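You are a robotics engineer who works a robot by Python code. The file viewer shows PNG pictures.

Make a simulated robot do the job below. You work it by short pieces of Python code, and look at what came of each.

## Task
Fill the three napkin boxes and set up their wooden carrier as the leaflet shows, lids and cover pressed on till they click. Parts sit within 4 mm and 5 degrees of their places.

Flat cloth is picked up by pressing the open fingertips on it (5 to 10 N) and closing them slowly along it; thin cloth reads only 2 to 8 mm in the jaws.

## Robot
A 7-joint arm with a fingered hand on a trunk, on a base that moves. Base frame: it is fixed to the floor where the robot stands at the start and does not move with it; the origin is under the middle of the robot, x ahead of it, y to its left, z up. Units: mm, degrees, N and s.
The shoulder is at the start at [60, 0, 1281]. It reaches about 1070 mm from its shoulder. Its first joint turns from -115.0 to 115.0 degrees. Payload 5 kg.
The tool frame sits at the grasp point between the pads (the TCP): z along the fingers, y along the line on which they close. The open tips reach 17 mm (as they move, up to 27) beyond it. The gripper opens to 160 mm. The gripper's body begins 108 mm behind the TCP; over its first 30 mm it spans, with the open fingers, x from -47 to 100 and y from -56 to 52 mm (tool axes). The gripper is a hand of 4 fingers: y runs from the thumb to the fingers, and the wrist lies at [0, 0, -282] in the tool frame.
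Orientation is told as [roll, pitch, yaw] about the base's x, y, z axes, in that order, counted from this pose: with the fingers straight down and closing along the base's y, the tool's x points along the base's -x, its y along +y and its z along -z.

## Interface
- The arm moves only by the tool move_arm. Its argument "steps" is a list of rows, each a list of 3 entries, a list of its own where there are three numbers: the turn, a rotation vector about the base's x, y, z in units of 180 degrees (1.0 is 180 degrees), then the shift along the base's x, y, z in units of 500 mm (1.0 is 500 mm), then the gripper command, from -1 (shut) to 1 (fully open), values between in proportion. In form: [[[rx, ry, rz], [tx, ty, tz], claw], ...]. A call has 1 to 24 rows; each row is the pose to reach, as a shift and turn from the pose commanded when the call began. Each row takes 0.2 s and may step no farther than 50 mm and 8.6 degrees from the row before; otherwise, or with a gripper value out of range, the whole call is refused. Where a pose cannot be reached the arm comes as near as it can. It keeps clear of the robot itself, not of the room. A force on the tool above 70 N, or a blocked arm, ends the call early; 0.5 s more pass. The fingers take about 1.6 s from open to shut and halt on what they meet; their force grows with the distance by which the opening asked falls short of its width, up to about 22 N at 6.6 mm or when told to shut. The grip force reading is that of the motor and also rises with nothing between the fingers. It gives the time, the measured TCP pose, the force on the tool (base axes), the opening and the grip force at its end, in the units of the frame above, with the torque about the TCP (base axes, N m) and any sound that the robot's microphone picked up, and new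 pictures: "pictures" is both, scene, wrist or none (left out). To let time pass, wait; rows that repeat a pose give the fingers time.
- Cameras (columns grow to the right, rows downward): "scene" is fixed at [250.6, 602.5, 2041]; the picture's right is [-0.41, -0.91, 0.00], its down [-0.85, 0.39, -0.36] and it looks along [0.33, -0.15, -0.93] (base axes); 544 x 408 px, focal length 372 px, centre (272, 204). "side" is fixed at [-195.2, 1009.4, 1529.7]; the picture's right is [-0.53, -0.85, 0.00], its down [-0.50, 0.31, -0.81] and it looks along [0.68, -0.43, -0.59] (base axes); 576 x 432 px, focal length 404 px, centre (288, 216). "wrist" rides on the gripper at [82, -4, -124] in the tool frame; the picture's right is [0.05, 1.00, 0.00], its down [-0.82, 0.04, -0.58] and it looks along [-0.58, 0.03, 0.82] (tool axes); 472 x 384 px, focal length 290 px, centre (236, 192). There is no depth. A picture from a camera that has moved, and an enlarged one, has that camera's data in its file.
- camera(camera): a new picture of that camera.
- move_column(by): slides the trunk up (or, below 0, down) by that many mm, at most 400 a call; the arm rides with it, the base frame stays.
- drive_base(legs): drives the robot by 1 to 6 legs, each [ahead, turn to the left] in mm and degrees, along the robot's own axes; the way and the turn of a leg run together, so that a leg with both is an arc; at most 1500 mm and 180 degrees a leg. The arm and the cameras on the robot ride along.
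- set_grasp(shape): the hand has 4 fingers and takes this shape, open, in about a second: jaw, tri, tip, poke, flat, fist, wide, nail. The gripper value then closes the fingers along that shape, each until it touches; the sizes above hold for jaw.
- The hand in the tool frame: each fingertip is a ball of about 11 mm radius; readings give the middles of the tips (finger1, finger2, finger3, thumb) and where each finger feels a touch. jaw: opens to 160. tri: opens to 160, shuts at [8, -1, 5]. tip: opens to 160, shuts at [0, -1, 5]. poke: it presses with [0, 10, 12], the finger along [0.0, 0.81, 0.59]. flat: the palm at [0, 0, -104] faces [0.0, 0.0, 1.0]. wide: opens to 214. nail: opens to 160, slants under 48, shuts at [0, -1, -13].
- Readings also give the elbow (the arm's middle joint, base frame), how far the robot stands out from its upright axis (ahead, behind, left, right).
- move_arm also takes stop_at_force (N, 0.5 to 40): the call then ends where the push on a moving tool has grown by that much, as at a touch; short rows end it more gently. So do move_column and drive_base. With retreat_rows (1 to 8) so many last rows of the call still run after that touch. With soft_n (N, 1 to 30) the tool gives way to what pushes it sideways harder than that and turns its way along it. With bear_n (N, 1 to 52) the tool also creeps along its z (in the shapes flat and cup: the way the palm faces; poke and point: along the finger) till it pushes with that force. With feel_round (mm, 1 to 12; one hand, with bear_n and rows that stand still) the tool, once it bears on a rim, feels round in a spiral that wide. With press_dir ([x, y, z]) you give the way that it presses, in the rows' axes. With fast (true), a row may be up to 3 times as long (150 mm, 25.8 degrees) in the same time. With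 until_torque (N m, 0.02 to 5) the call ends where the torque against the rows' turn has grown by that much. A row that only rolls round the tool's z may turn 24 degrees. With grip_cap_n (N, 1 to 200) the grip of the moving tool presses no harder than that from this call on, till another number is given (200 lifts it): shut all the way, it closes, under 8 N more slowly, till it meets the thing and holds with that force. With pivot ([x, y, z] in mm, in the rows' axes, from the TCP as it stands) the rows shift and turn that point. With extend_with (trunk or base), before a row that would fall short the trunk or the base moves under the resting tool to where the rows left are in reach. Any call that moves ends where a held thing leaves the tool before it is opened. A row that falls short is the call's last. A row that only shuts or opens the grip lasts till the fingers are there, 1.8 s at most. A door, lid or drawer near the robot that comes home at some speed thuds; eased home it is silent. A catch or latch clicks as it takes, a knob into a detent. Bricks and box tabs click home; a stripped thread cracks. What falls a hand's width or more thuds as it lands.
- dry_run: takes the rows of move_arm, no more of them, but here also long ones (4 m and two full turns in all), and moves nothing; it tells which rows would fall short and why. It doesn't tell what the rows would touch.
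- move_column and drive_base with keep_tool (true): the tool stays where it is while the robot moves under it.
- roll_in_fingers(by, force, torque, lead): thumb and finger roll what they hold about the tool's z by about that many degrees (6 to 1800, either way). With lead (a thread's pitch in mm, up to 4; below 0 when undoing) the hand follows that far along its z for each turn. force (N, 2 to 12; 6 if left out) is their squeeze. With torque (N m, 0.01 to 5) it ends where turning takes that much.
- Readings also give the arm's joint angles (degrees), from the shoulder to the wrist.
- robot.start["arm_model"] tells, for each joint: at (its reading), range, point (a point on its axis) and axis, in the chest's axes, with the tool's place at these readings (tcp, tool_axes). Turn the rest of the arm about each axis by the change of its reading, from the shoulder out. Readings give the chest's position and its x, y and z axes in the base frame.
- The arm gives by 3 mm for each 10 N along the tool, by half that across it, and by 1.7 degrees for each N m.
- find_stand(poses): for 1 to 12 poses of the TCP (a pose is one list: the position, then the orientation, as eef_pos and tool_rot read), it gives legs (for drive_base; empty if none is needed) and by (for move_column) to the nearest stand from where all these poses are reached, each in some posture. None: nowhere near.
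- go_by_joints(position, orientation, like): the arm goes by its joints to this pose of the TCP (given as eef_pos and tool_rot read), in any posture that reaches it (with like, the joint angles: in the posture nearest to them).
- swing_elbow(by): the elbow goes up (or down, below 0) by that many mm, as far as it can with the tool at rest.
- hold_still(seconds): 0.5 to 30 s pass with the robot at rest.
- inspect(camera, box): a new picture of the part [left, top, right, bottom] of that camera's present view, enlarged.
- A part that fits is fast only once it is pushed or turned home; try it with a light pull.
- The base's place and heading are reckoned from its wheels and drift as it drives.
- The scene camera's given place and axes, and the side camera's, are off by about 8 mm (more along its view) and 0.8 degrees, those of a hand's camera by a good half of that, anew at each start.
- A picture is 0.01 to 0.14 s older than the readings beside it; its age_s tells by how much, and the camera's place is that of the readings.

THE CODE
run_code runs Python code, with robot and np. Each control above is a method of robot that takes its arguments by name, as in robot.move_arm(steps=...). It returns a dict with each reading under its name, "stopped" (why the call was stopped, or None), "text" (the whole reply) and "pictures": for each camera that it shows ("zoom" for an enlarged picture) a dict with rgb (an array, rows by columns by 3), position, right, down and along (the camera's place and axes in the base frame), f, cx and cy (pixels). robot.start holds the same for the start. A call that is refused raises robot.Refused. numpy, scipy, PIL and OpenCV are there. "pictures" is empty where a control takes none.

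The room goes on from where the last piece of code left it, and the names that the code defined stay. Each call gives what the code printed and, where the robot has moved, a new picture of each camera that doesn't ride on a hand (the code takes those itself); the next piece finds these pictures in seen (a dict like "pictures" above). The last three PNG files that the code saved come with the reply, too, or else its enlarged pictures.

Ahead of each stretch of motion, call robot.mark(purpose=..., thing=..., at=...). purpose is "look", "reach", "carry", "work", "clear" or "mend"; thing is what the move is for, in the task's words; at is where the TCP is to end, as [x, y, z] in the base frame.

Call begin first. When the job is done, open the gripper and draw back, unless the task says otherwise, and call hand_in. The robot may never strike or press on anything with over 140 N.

Request:
begin()

```text
The code runs in /workdir/runs/start0.
t: 0.0
eef_pos: [513.9, -131.1, 1017.3]
tool_rot: [0.1, 0.1, 0.0]
ft_force: [0.0, 0.7, 0.5]
moment: [0.0, 0.01, -0.01]
grip_width: 160.0
gripper_force: 0.0
shape: jaw
fingertips: [[30.3, 90.0, 6.5], [0.1, 89.8, 6.1], [-31.0, 90.2, 7.2], [-0.3, -92.2, 3.5]]
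joint angles: [21.1, 28.6, 6.0, 117.6, -15.3, 39.6, -111.8]
elbow: [262.9, -73.9, 1601.3]
trunk travel left (down, up): [-890.0, 100.0]
robot x, y, heading: [1.1, 2.0, 0.0]
stands out: [573.0, 302.0, 345.0, 345.0]
chest position: [0.8, 0.6, 1280.7]
chest axes: [[1.0, 0.0, -0.0001], [0.0, 1.0, 0.0], [0.0001, 0.0, 1.0]]
at 0 s; pictures: scene, side
```

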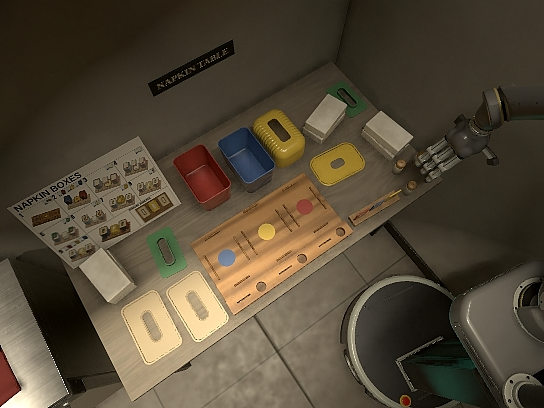

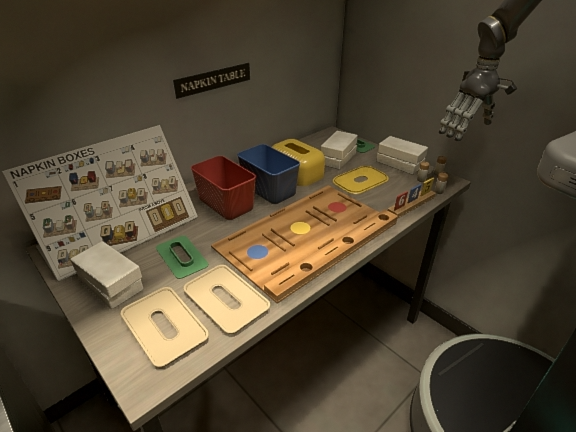

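```python
print(robot.start.keys())
print(robot.start['text'])
print(robot.start['arm_model'])
from PIL import Image
def save(p,name,scale=1):
    im=Image.fromarray(np.asarray(p['rgb']).astype(np.uint8))
    if scale!=1: im=im.resize((int(im.width*scale),int(im.height*scale)),Image.LANCZOS)
    im.save(name)
r=robot.inspect(camera='side',box=[0,115,210,285])
z=r['pictures']['zoom']
print(z['rgb'].shape,{k:v for k,v in z.items() if k!='rgb'})
save(z,'a.png')
r=robot.inspect(camera='scene',box=[0,125,190,275])
z=r['pictures']['zoom']
save(z,'b.png')
```

```text
dict_keys(['stopped', 'text', 't', 'eef_pos', 'tool_rot', 'ft_force', 'moment', 'grip_width', 'gripper_force', 'shape', 'fingertips', 'joint angles', 'elbow', 'trunk travel left (down, up)', 'robot x, y, heading', 'stands out', 'chest position', 'chest axes', 'pictures', 'arm_model'])
t: 0.0
eef_pos: [513.9, -131.1, 1017.3]
tool_rot: [0.1, 0.1, 0.0]
ft_force: [0.0, 0.7, 0.5]
moment: [0.0, 0.01, -0.01]
grip_width: 160.0
gripper_force: 0.0
shape: jaw
fingertips: [[30.3, 90.0, 6.5], [0.1, 89.8, 6.1], [-31.0, 90.2, 7.2], [-0.3, -92.2, 3.5]]
joint angles: [21.1, 28.6, 6.0, 117.6, -15.3, 39.6, -111.8]
elbow: [262.9, -73.9, 1601.3]
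trunk travel left (down, up): [-890.0, 100.0]
robot x, y, heading: [1.1, 2.0, 0.0]
stands out: [573.0, 302.0, 345.0, 345.0]
chest position: [0.8, 0.6, 1280.7]
chest axes: [[1.0, 0.0, -0.0001], [0.0, 1.0, 0.0], [0.0001, 0.0, 1.0]]
{'at': [21.09, 28.57, 6.0, 117.56, -15.32, 39.59, -111.79], 'range': [[-112.0, 112.0], [-18.0, 155.0], [-147.0, 147.0], [2.0, 147.0], [-164.0, 164.0], [-164.0, 164.0], [-172.0, 172.0]], 'point': [[59.9, 0.0, -99.9], [59.9, 0.0, 0.1], [111.7, -20.0, 102.0], [266.2, -75.2, 321.1], [366.6, -99.3, 239.0], [513.4, -129.4, 17.7], [513.5, -129.4, -52.3]], 'axis': [[0.0001, 0.0, -1.0], [0.3599, 0.933, 0.0], [0.4461, -0.1721, 0.8783], [0.2722, 0.9609, 0.05], [0.5494, -0.1126, -0.8279], [0.3215, 0.8041, -0.5001], [0.0001, 0.0, -1.0]], 'slides': [False, False, False, False, False, False, False], 'tcp': [513.5, -129.4, -264.1], 'tool_axes': [[-1.0, 0.0, -0.0001], [0.0, 1.0, 0.0], [0.0001, 0.0, -1.0]]}
(432, 576, 3) {'position': array([-195.2, 1009.4, 1529.7]), 'right': array([-0.5291, -0.8486,  0.    ]), 'down': array([-0.5017,  0.3128, -0.8065]), 'along': array([ 0.6844, -0.4267, -0.5913]), 'f': 1025.9, 'cx': 731.9, 'cy': 256.7, 'age_s': 0.071}
at 0 s; pictures: a.png, b.png
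```

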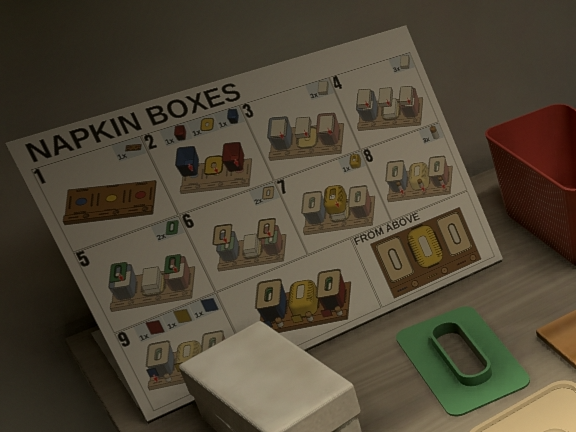

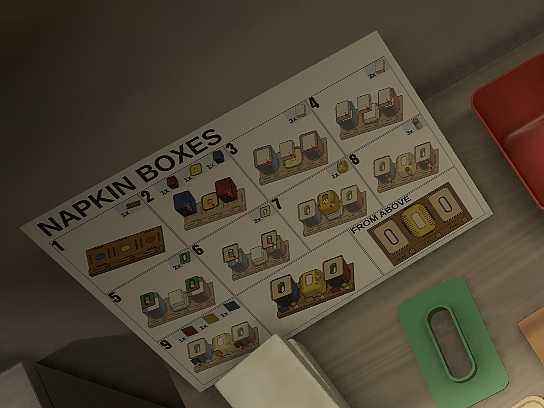

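```python
def zoom(cam,box,name=None,scale=1,gain=1.0):
    r=robot.inspect(camera=cam,box=[int(b) for b in box])
    z=r['pictures']['zoom']
    if name:
        a=np.clip(np.asarray(z['rgb']).astype(float)*gain,0,255).astype(np.uint8)
        save({'rgb':a},name,scale)
    return z
zoom('side',[5,145,101,217],'a.png',2,1.7)
zoom('side',[85,125,181,197],'b.png',2,1.7)
zoom('side',[20,195,116,267],'c.png',2,1.7)
```

```text
at 0 s; pictures: a.png, b.png, c.png
```

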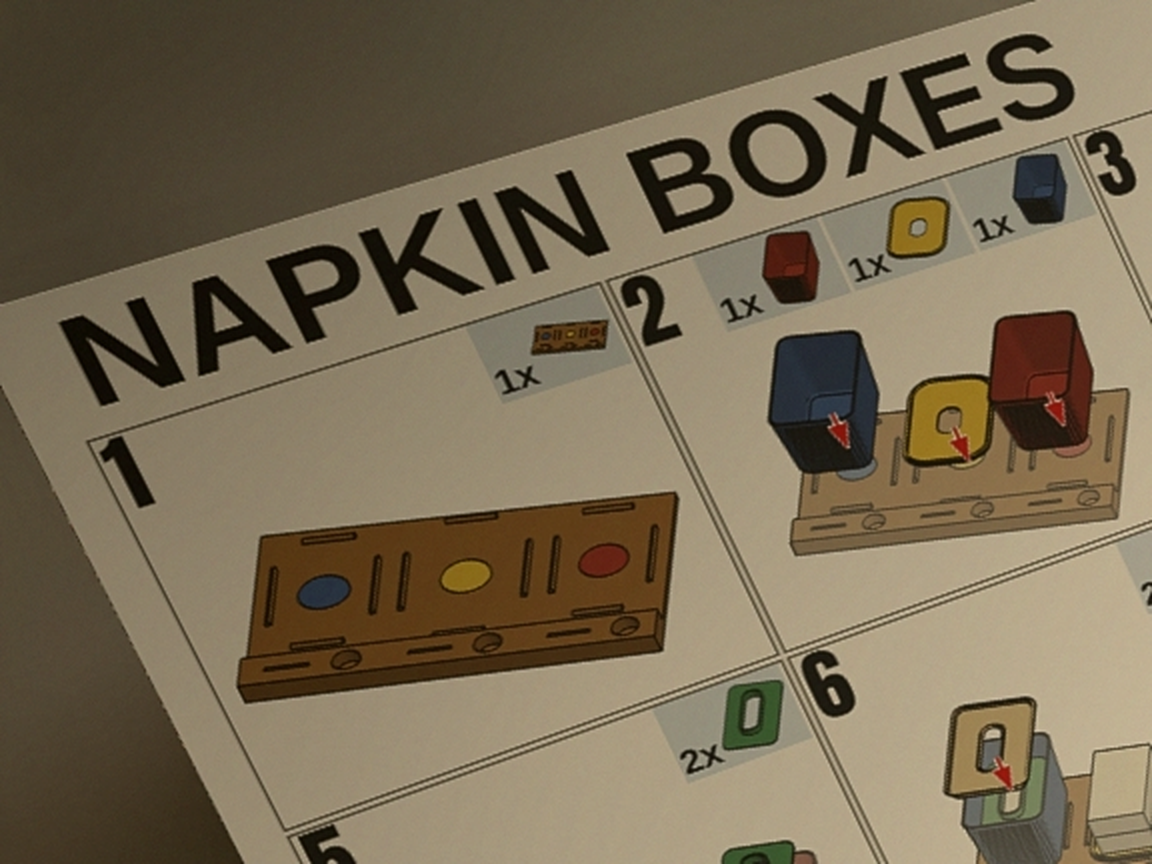

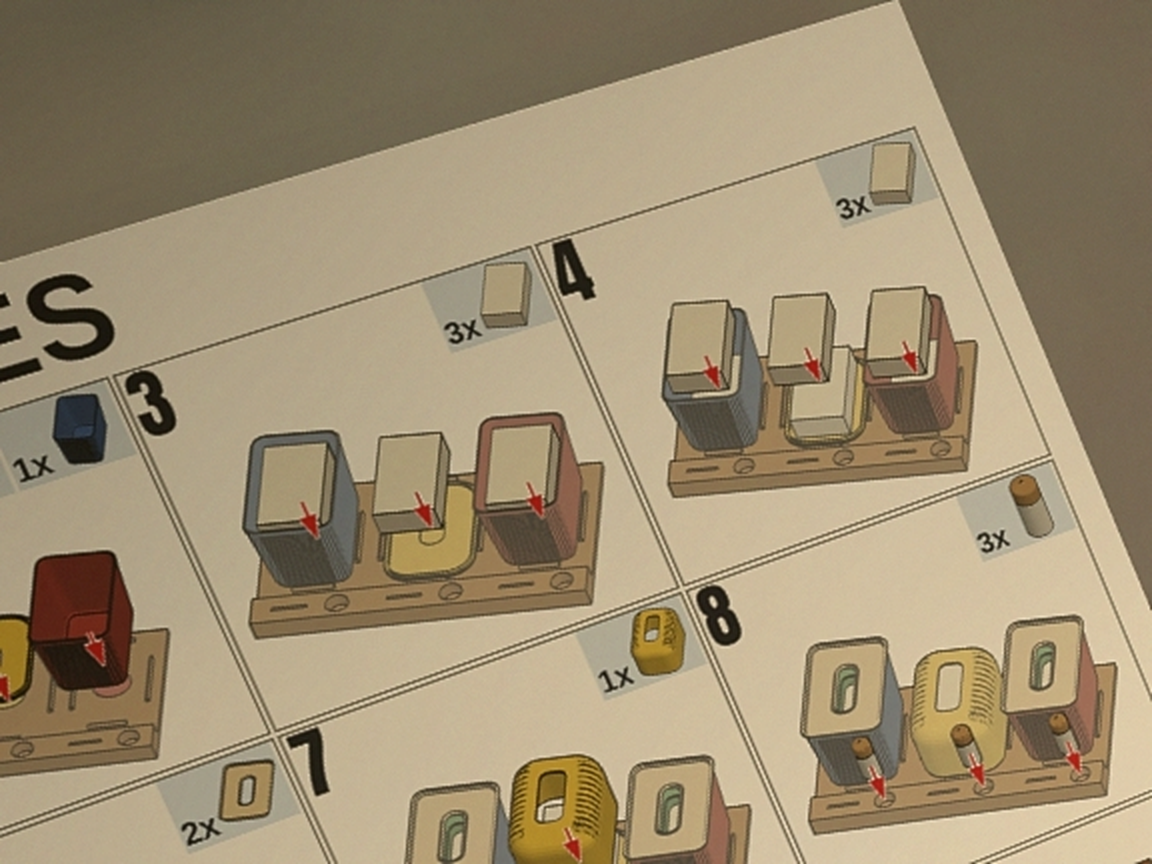

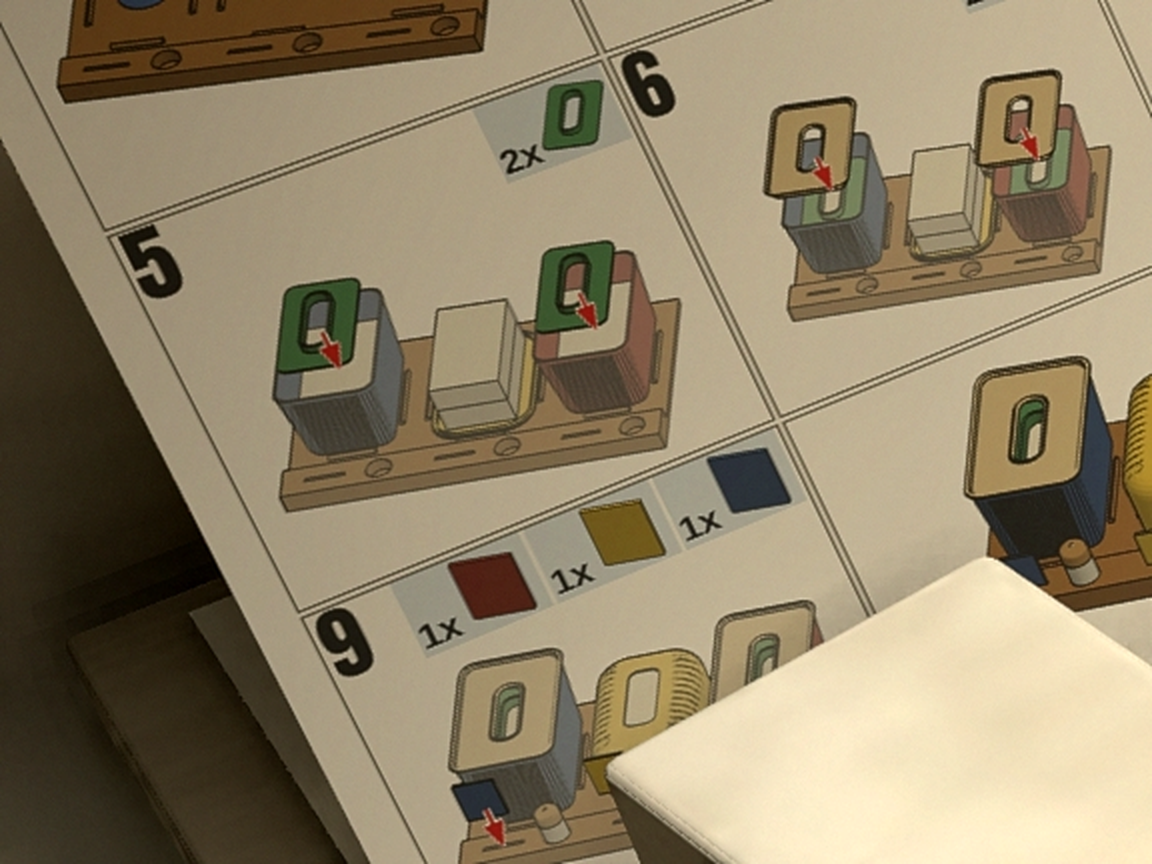

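```python
zoom('side',[90,180,194,258],'a.png',2,1.7)
zoom('scene',[45,200,135,268],'b.png',2,1.7)
zoom('scene',[95,165,185,233],'c.png',2,1.7)
```

```text
at 0 s; pictures: a.png, b.png, c.png
```

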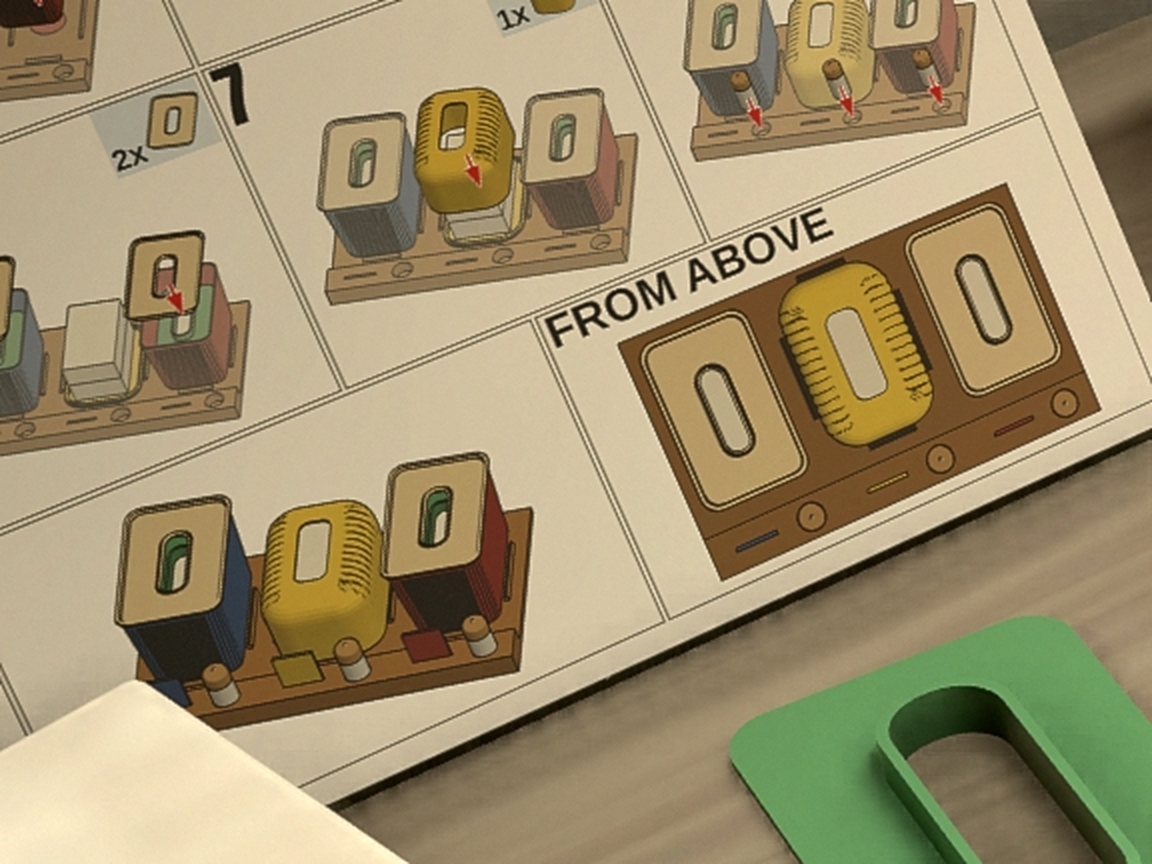

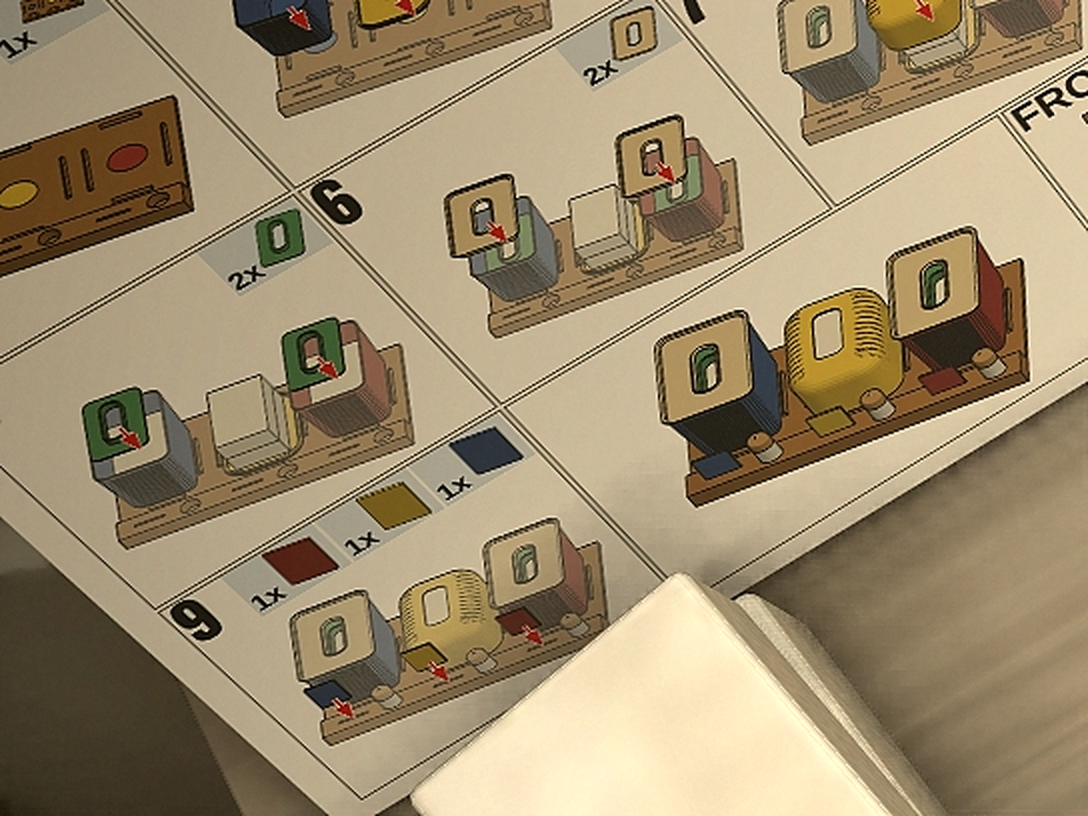

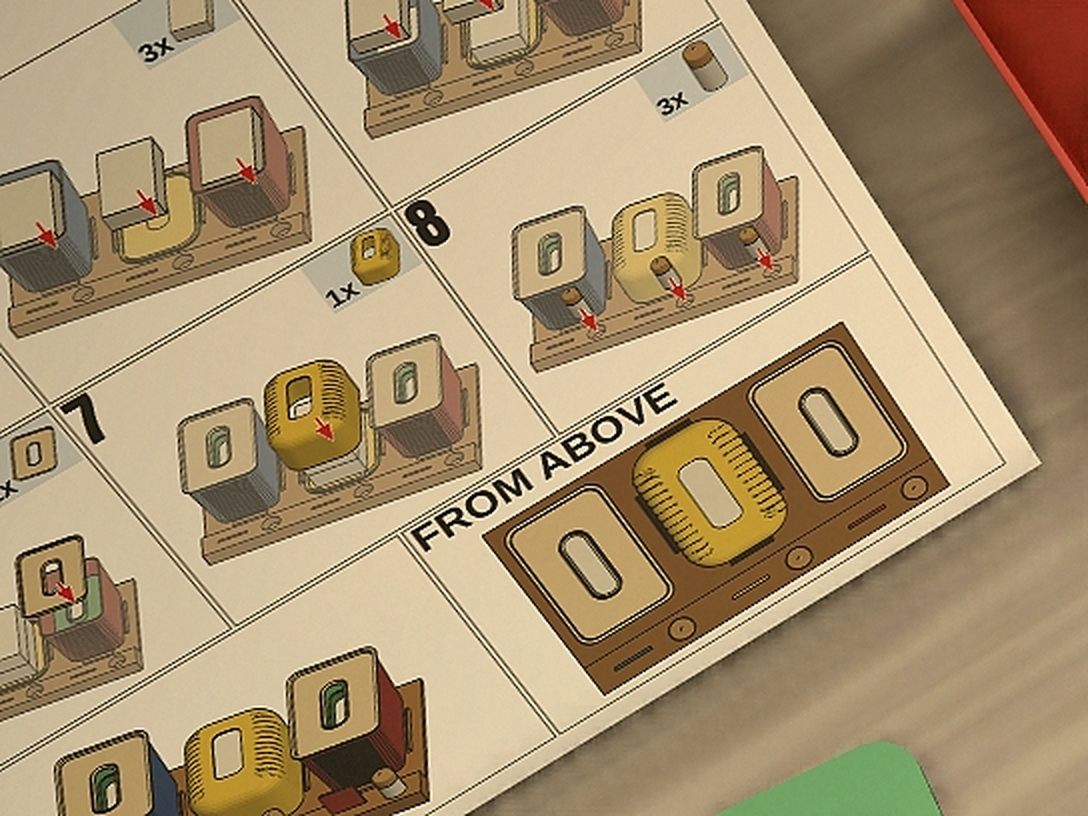

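```python
zoom('scene',[290,70,450,190],'a.png',2,1.6)
zoom('scene',[165,100,325,220],'b.png',2,1.6)
zoom('scene',[180,165,380,315],'c.png',2,1.3)
```

```text
at 0 s; pictures: a.png, b.png, c.png
```

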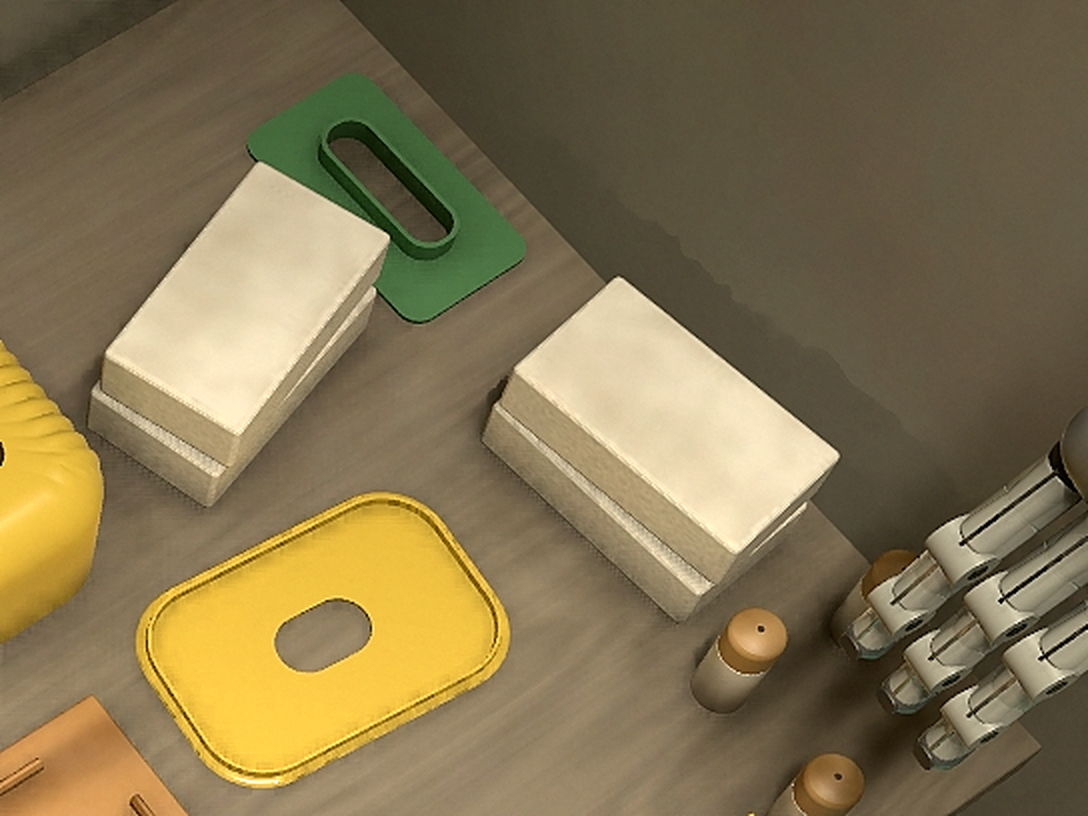

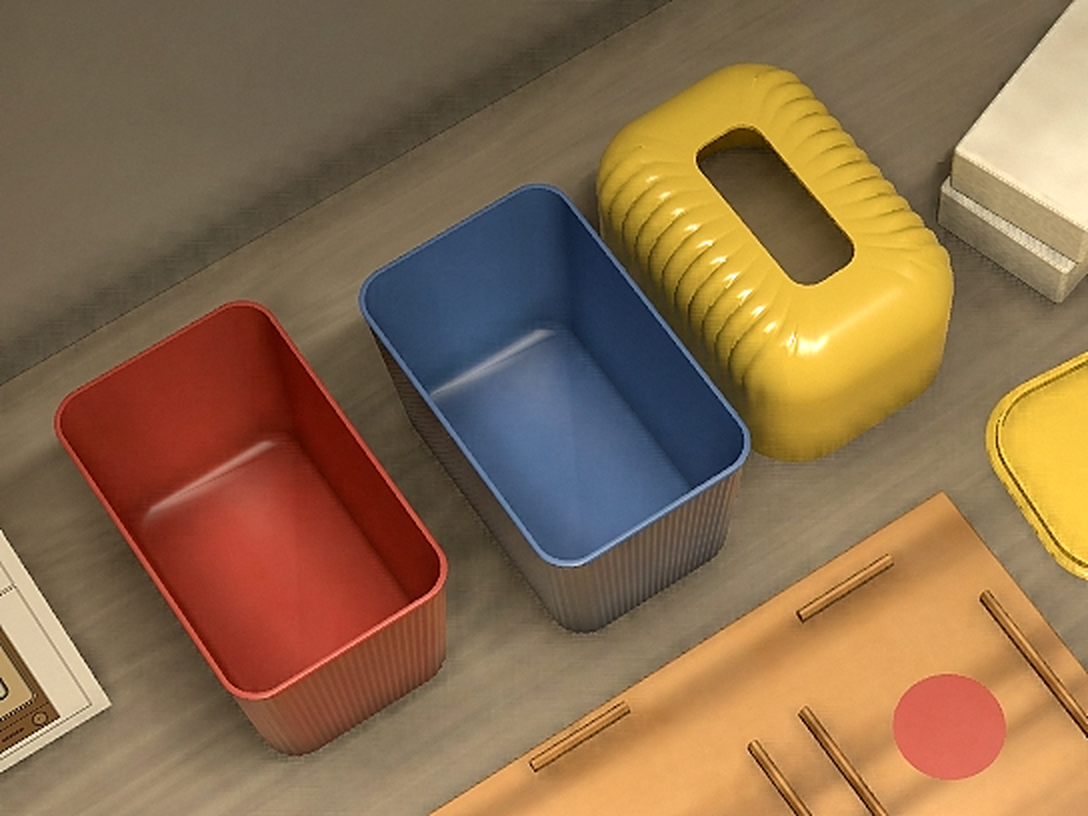

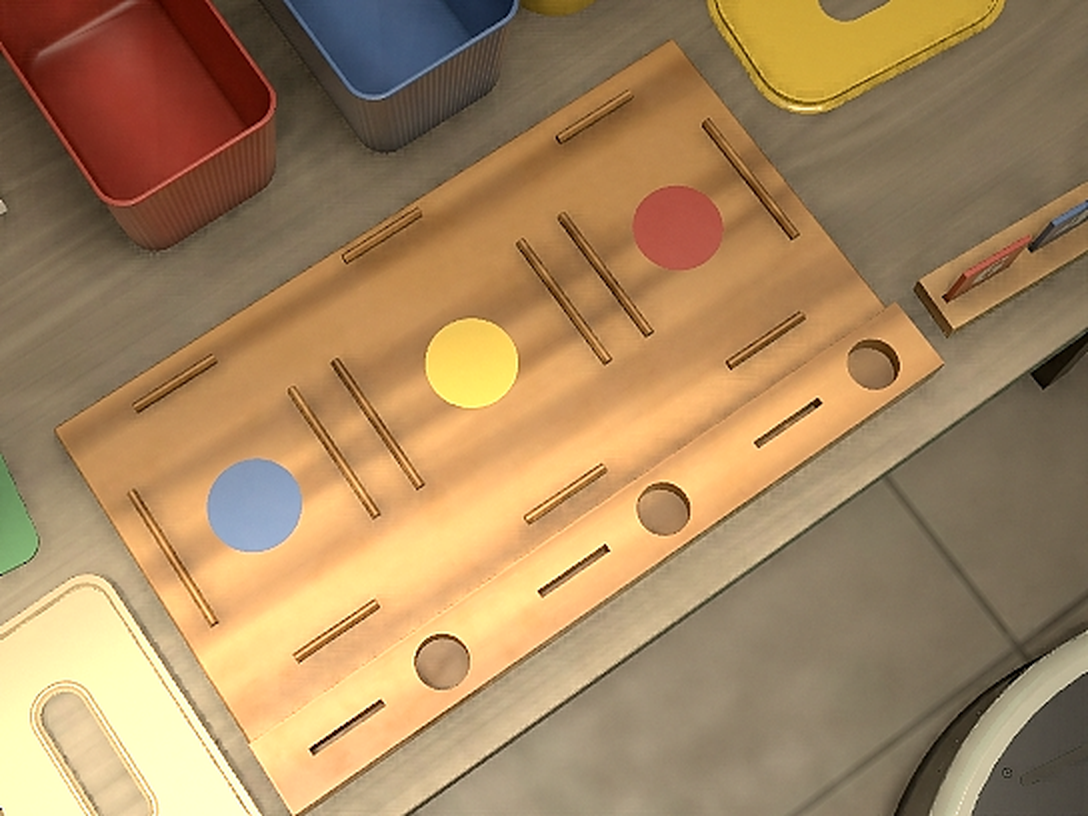

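```python
zoom('side',[310,110,470,230],'a.png',2,1.6)
zoom('side',[180,120,340,240],'b.png',2,1.6)
zoom('side',[60,220,280,385],'c.png',2,1.1)
```

```text
at 0 s; pictures: a.png, b.png, c.png
```

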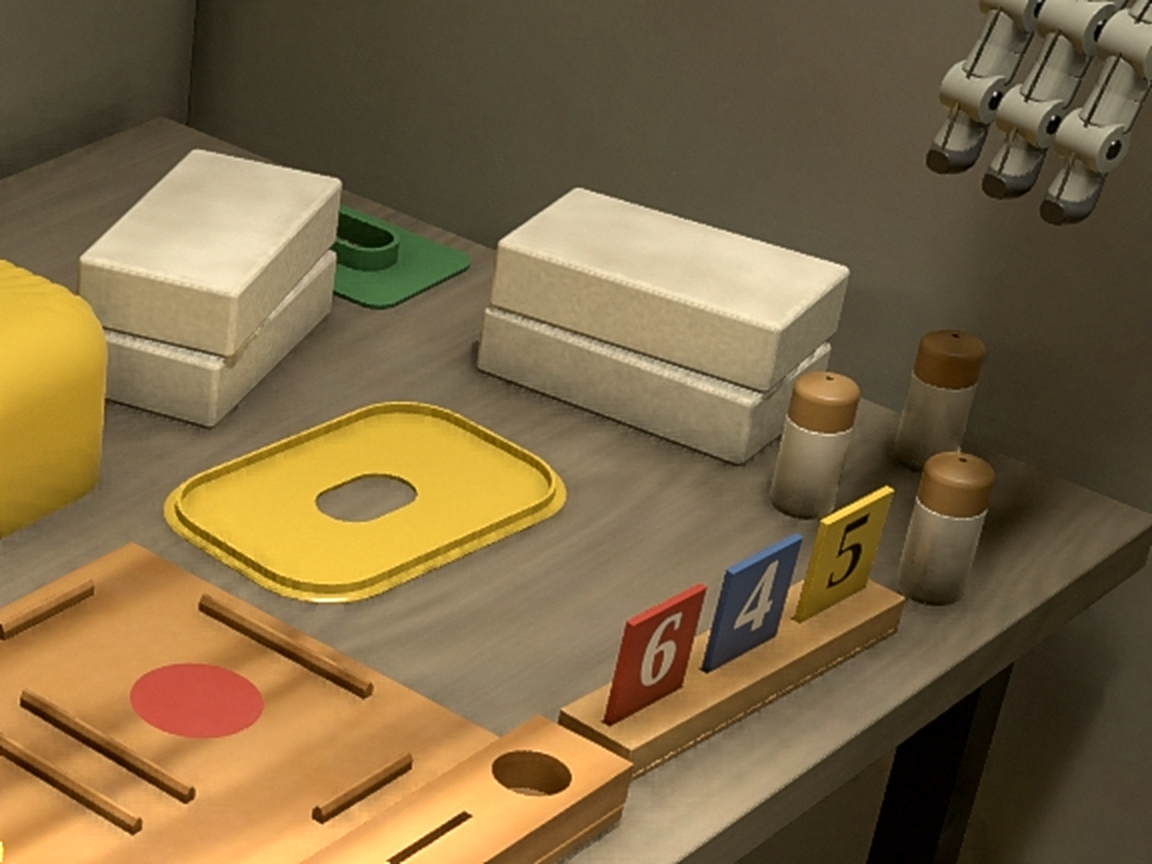

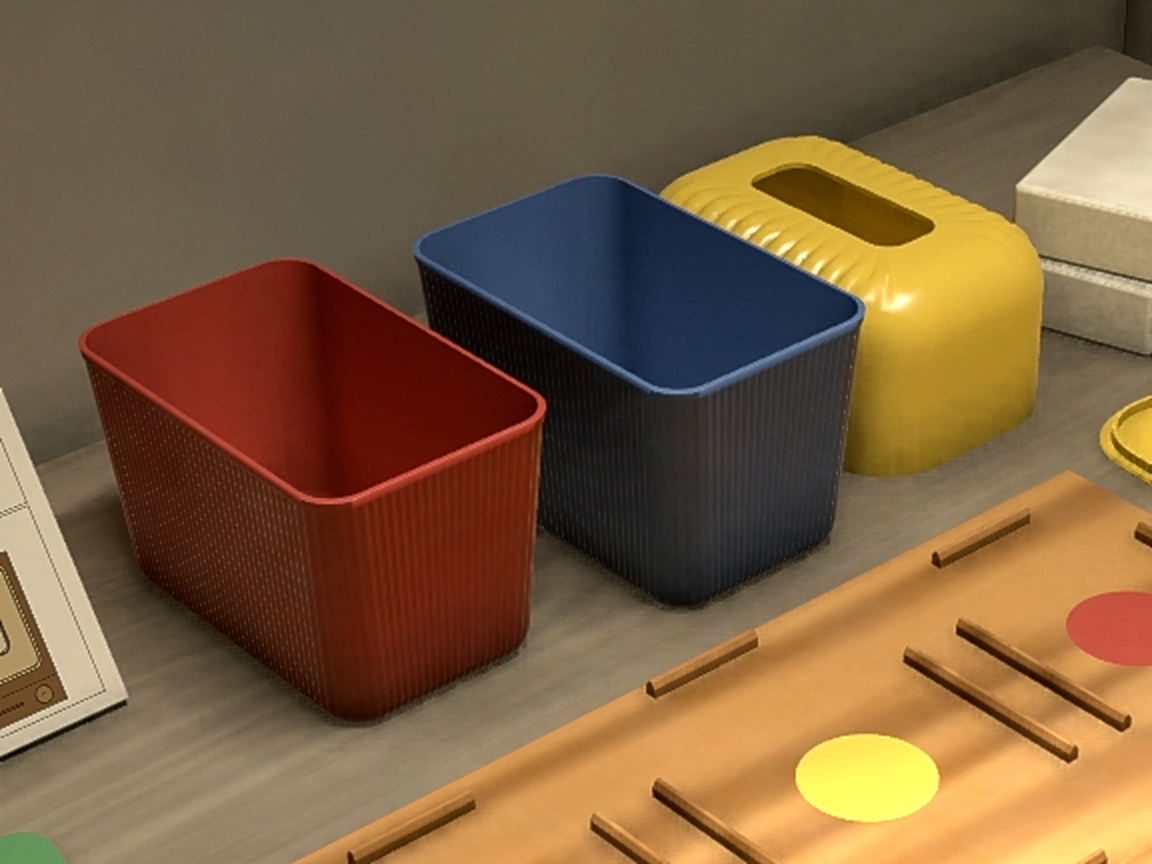

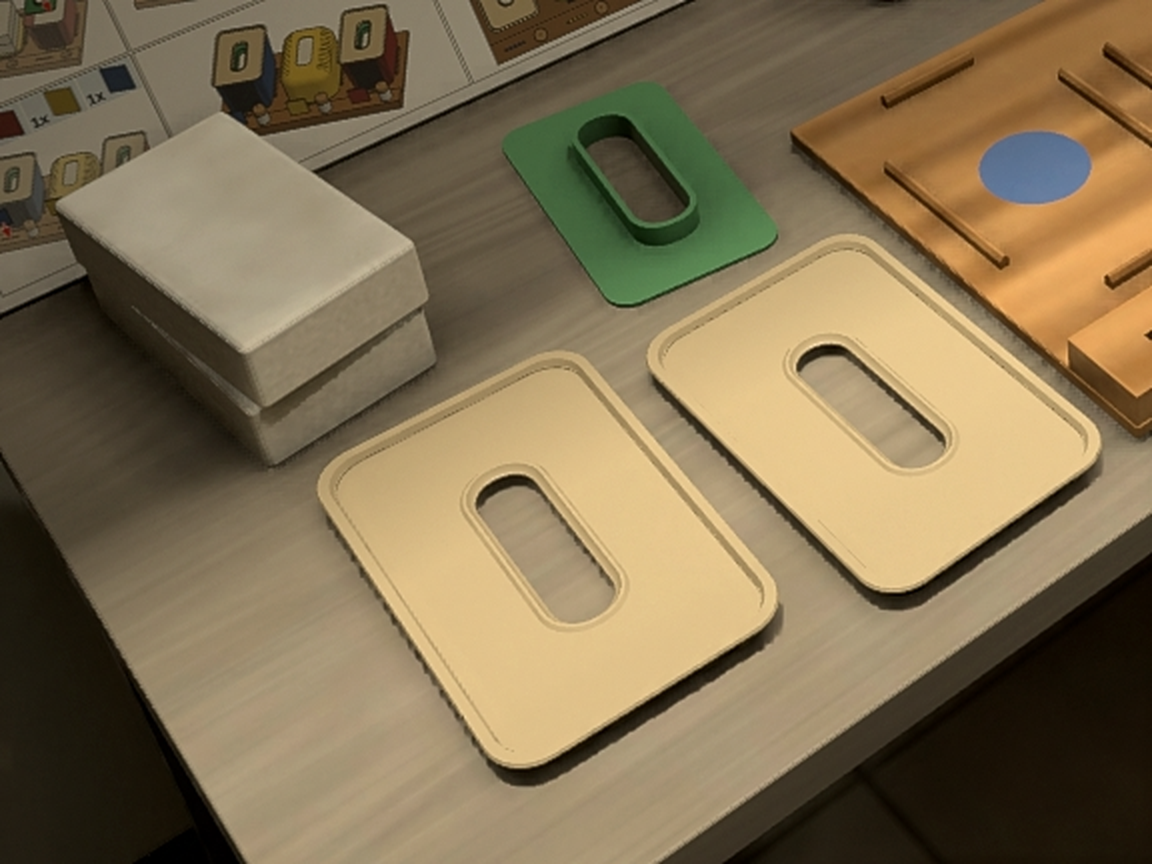

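```python
import time, cv2, os
print(os.getcwd())
r=robot.camera(camera='wrist')
w0=r['pictures']['wrist']
print(r['text'])
print({k:v for k,v in w0.items() if k!='rgb'})
save(w0,'a.png',2)
for c in ['scene','side']:
    print({k:v for k,v in robot.start['pictures'][c].items() if k!='rgb'})
zoom('scene',[400,100,520,190],'b.png',2,1.6)
zoom('side',[410,40,550,145],'c.png',2,1.6)
```

```text
/workdir/runs/start0
taken
{'position': array([ 431.7, -134. , 1140.7]), 'right': array([-5.050e-02,  9.988e-01, -4.000e-04]), 'down': array([0.8164, 0.0415, 0.576 ]), 'along': array([ 0.5753,  0.0287, -0.8175]), 'f': 290.1, 'cx': 236.0, 'cy': 192.0, 'age_s': 0.024}
{'position': array([ 250.6,  602.5, 2041. ]), 'right': array([-0.413 , -0.9107,  0.    ]), 'down': array([-0.8503,  0.3856, -0.3582]), 'along': array([ 0.3262, -0.1479, -0.9336]), 'f': 371.9, 'cx': 272.0, 'cy': 204.0, 'age_s': 0.111}
{'position': array([-195.2, 1009.4, 1529.7]), 'right': array([-0.5291, -0.8486,  0.    ]), 'down': array([-0.5017,  0.3128, -0.8065]), 'along': array([ 0.6844, -0.4267, -0.5913]), 'f': 403.7, 'cx': 288.0, 'cy': 216.0, 'age_s': 0.071}
at 0 s; pictures: a.png, b.png, c.png
```

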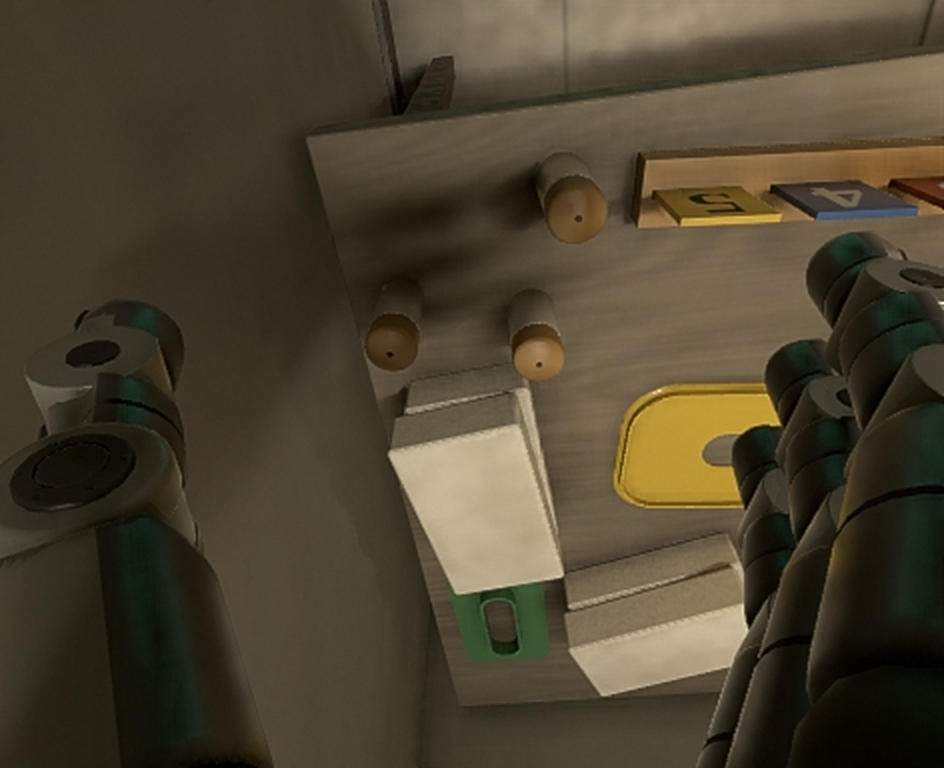

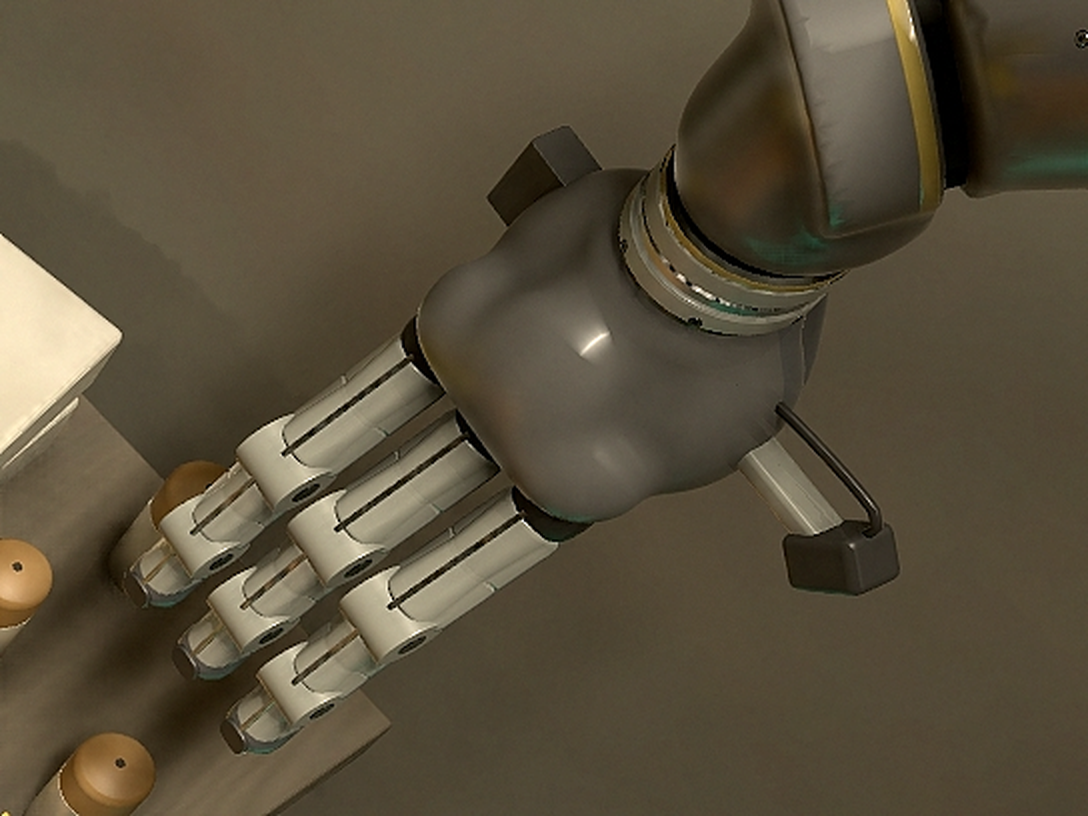

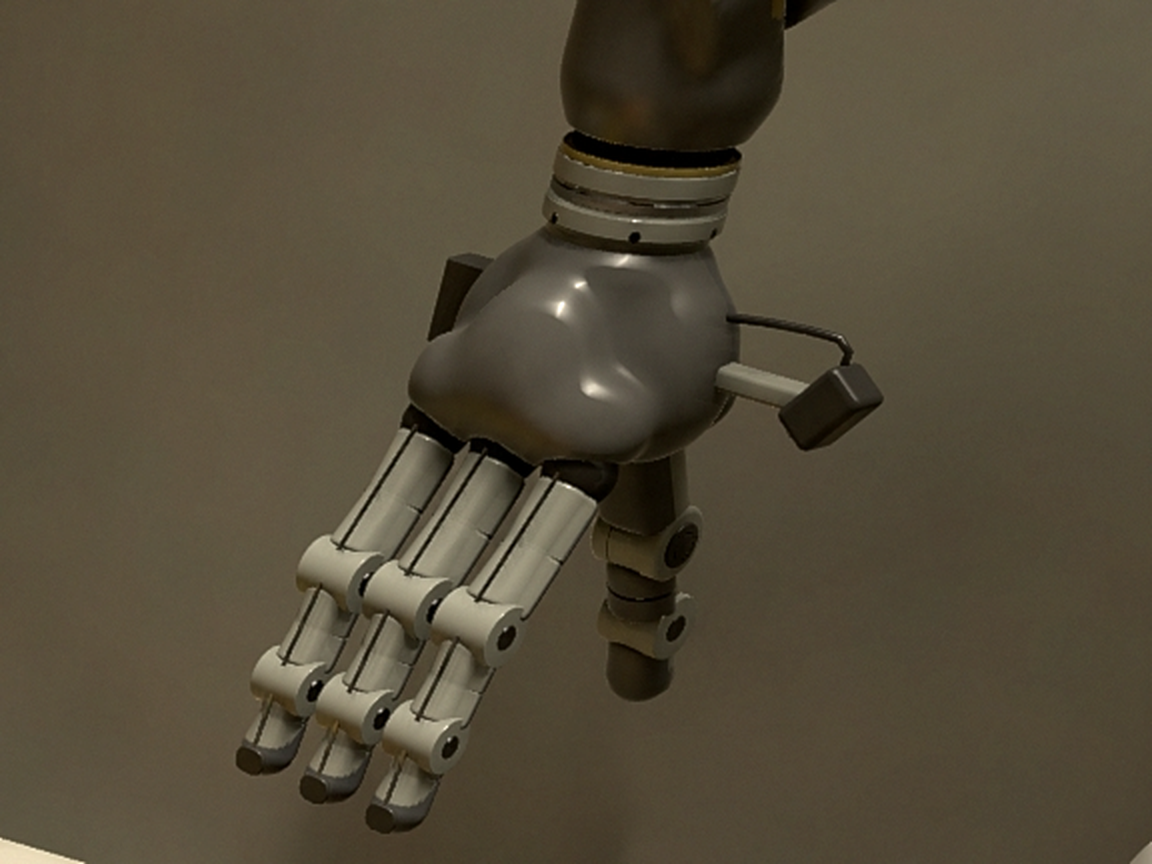

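```python
import pickle
from scipy.spatial.transform import Rotation as Rot
from scipy.optimize import least_squares
SZ={'scene':(544,408),'side':(576,432),'wrist':(472,384)}
def mosaic(cam,box=None,k=6):
    W,H=SZ[cam]
    base=robot.camera(camera=cam)['pictures'][cam]
    if box is None: box=[0,0,W,H]
    tw,th=W/k,H/k
    big=cv2.resize(np.asarray(base['rgb']).astype(np.uint8),(W*k,H*k),interpolation=cv2.INTER_CUBIC)
    xs=np.arange(box[0],box[2],tw-3); ys=np.arange(box[1],box[3],th-3)
    for y in ys:
        for x in xs:
            x0=min(x,W-tw); y0=min(y,H-th)
            z=robot.inspect(camera=cam,box=[float(x0),float(y0),float(x0+tw),float(y0+th)])['pictures']['zoom']
            s=base['f']*k/z['f']
            # continuous coords: U = (u-cxz)*s + cx*k
            ox=base['cx']*k-z['cx']*s; oy=base['cy']*k-z['cy']*s
            M=np.array([[s,0,ox+0.5*s-0.5],[0,s,oy+0.5*s-0.5]])
            im=np.asarray(z['rgb']).astype(np.uint8)
            wimg=cv2.warpAffine(im,M,(W*k,H*k),flags=cv2.INTER_LINEAR)
            m=np.zeros(im.shape[:2],np.uint8); m[3:-3,3:-3]=255
            wm=cv2.warpAffine(m,M,(W*k,H*k),flags=cv2.INTER_NEAREST)>0
            big[wm]=wimg[wm]
    d=dict(base); d['rgb']=big; d['f']=base['f']*k; d['cx']=base['cx']*k; d['cy']=base['cy']*k; d['cam']=cam
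    return d
t0=time.time()
z=robot.inspect(camera='scene',box=[100.5,100.25,100.5+544/6,100.25+68])['pictures']['zoom']
print({k:v for k,v in z.items() if k!='rgb'},time.time()-t0)
SC0=mosaic('scene'); print(time.time()-t0)
SD0=mosaic('side'); WR0=mosaic('wrist')
print(time.time()-t0)
pickle.dump((SC0,SD0,WR0),open('m0.pkl','wb'))
def crop(p,box,name,scale=1,gain=1.0,grid=0):
    a=np.asarray(p['rgb'])[int(box[1]):int(box[3]),int(box[0]):int(box[2])]
    a=np.clip(a.astype(float)*gain,0,255).astype(np.uint8)
    if scale!=1: a=cv2.resize(a,None,fx=scale,fy=scale,interpolation=cv2.INTER_CUBIC if scale>1 else cv2.INTER_AREA)
    a=np.ascontiguousarray(a)
    if grid:
        for x in range(int(np.ceil(box[0]/grid)*grid),int(box[2]),grid):
            X=int((x-box[0])*scale); cv2.line(a,(X,0),(X,8),(0,255,255),1); cv2.putText(a,str(x),(X+2,20),0,0.4,(0,255,255),1)
        for y in range(int(np.ceil(box[1]/grid)*grid),int(box[3]),grid):
            Y=int((y-box[1])*scale); cv2.line(a,(0,Y),(8,Y),(0,255,255),1); cv2.putText(a,str(y),(10,Y+4),0,0.4,(0,255,255),1)
    Image.fromarray(a).save(name)
crop(SC0,[1100,1000,2200,1900],'a.png',1,1.2)
crop(SD0,[1250,1050,2450,1850],'b.png',1,1.2)
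```

```text
{'position': array([ 250.6,  602.5, 2041. ]), 'right': array([-0.413 , -0.9107,  0.    ]), 'down': array([-0.8503,  0.3856, -0.3582]), 'along': array([ 0.3262, -0.1479, -0.9336]), 'f': 2230.7, 'cx': 1028.6, 'cy': 622.6, 'age_s': 0.111} 0.7003345489501953
33.40797019004822
96.09356641769409
at 0 s; pictures: a.png, b.png
```

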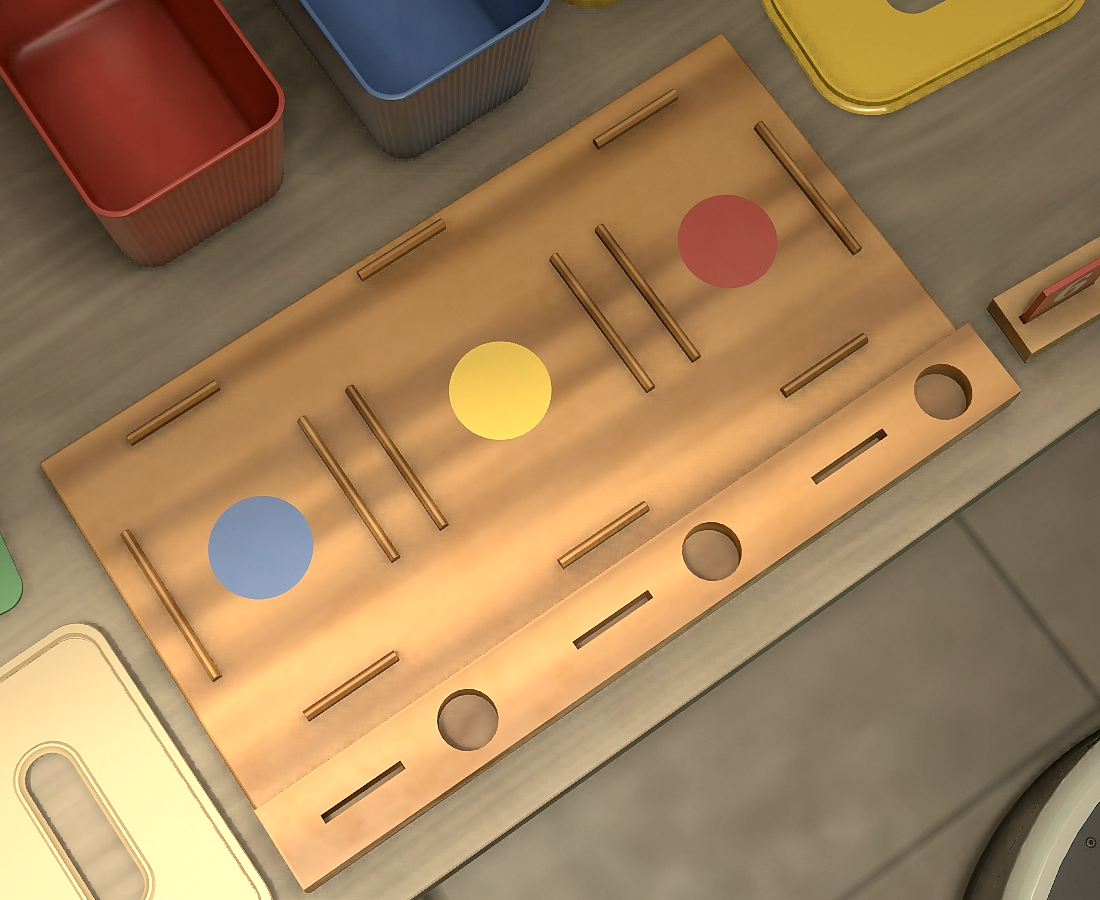

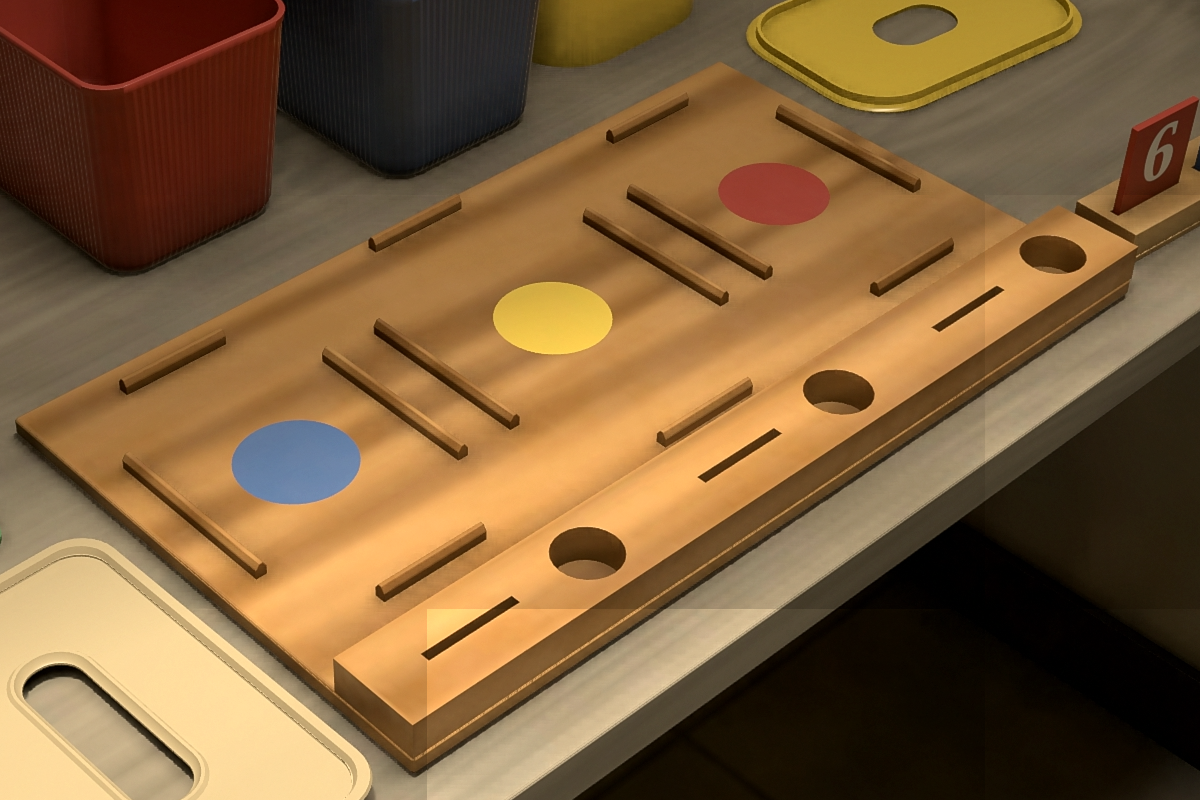

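```python
crop(SC0,[1750,450,2750,1450],'a.png',1,1.4)
crop(SD0,[1850,700,2900,1400],'b.png',1,1.5)
crop(WR0,[850,100,2832,2200],'c.png',0.5,1.5)
```

```text
at 0 s; pictures: a.png, b.png, c.png
```

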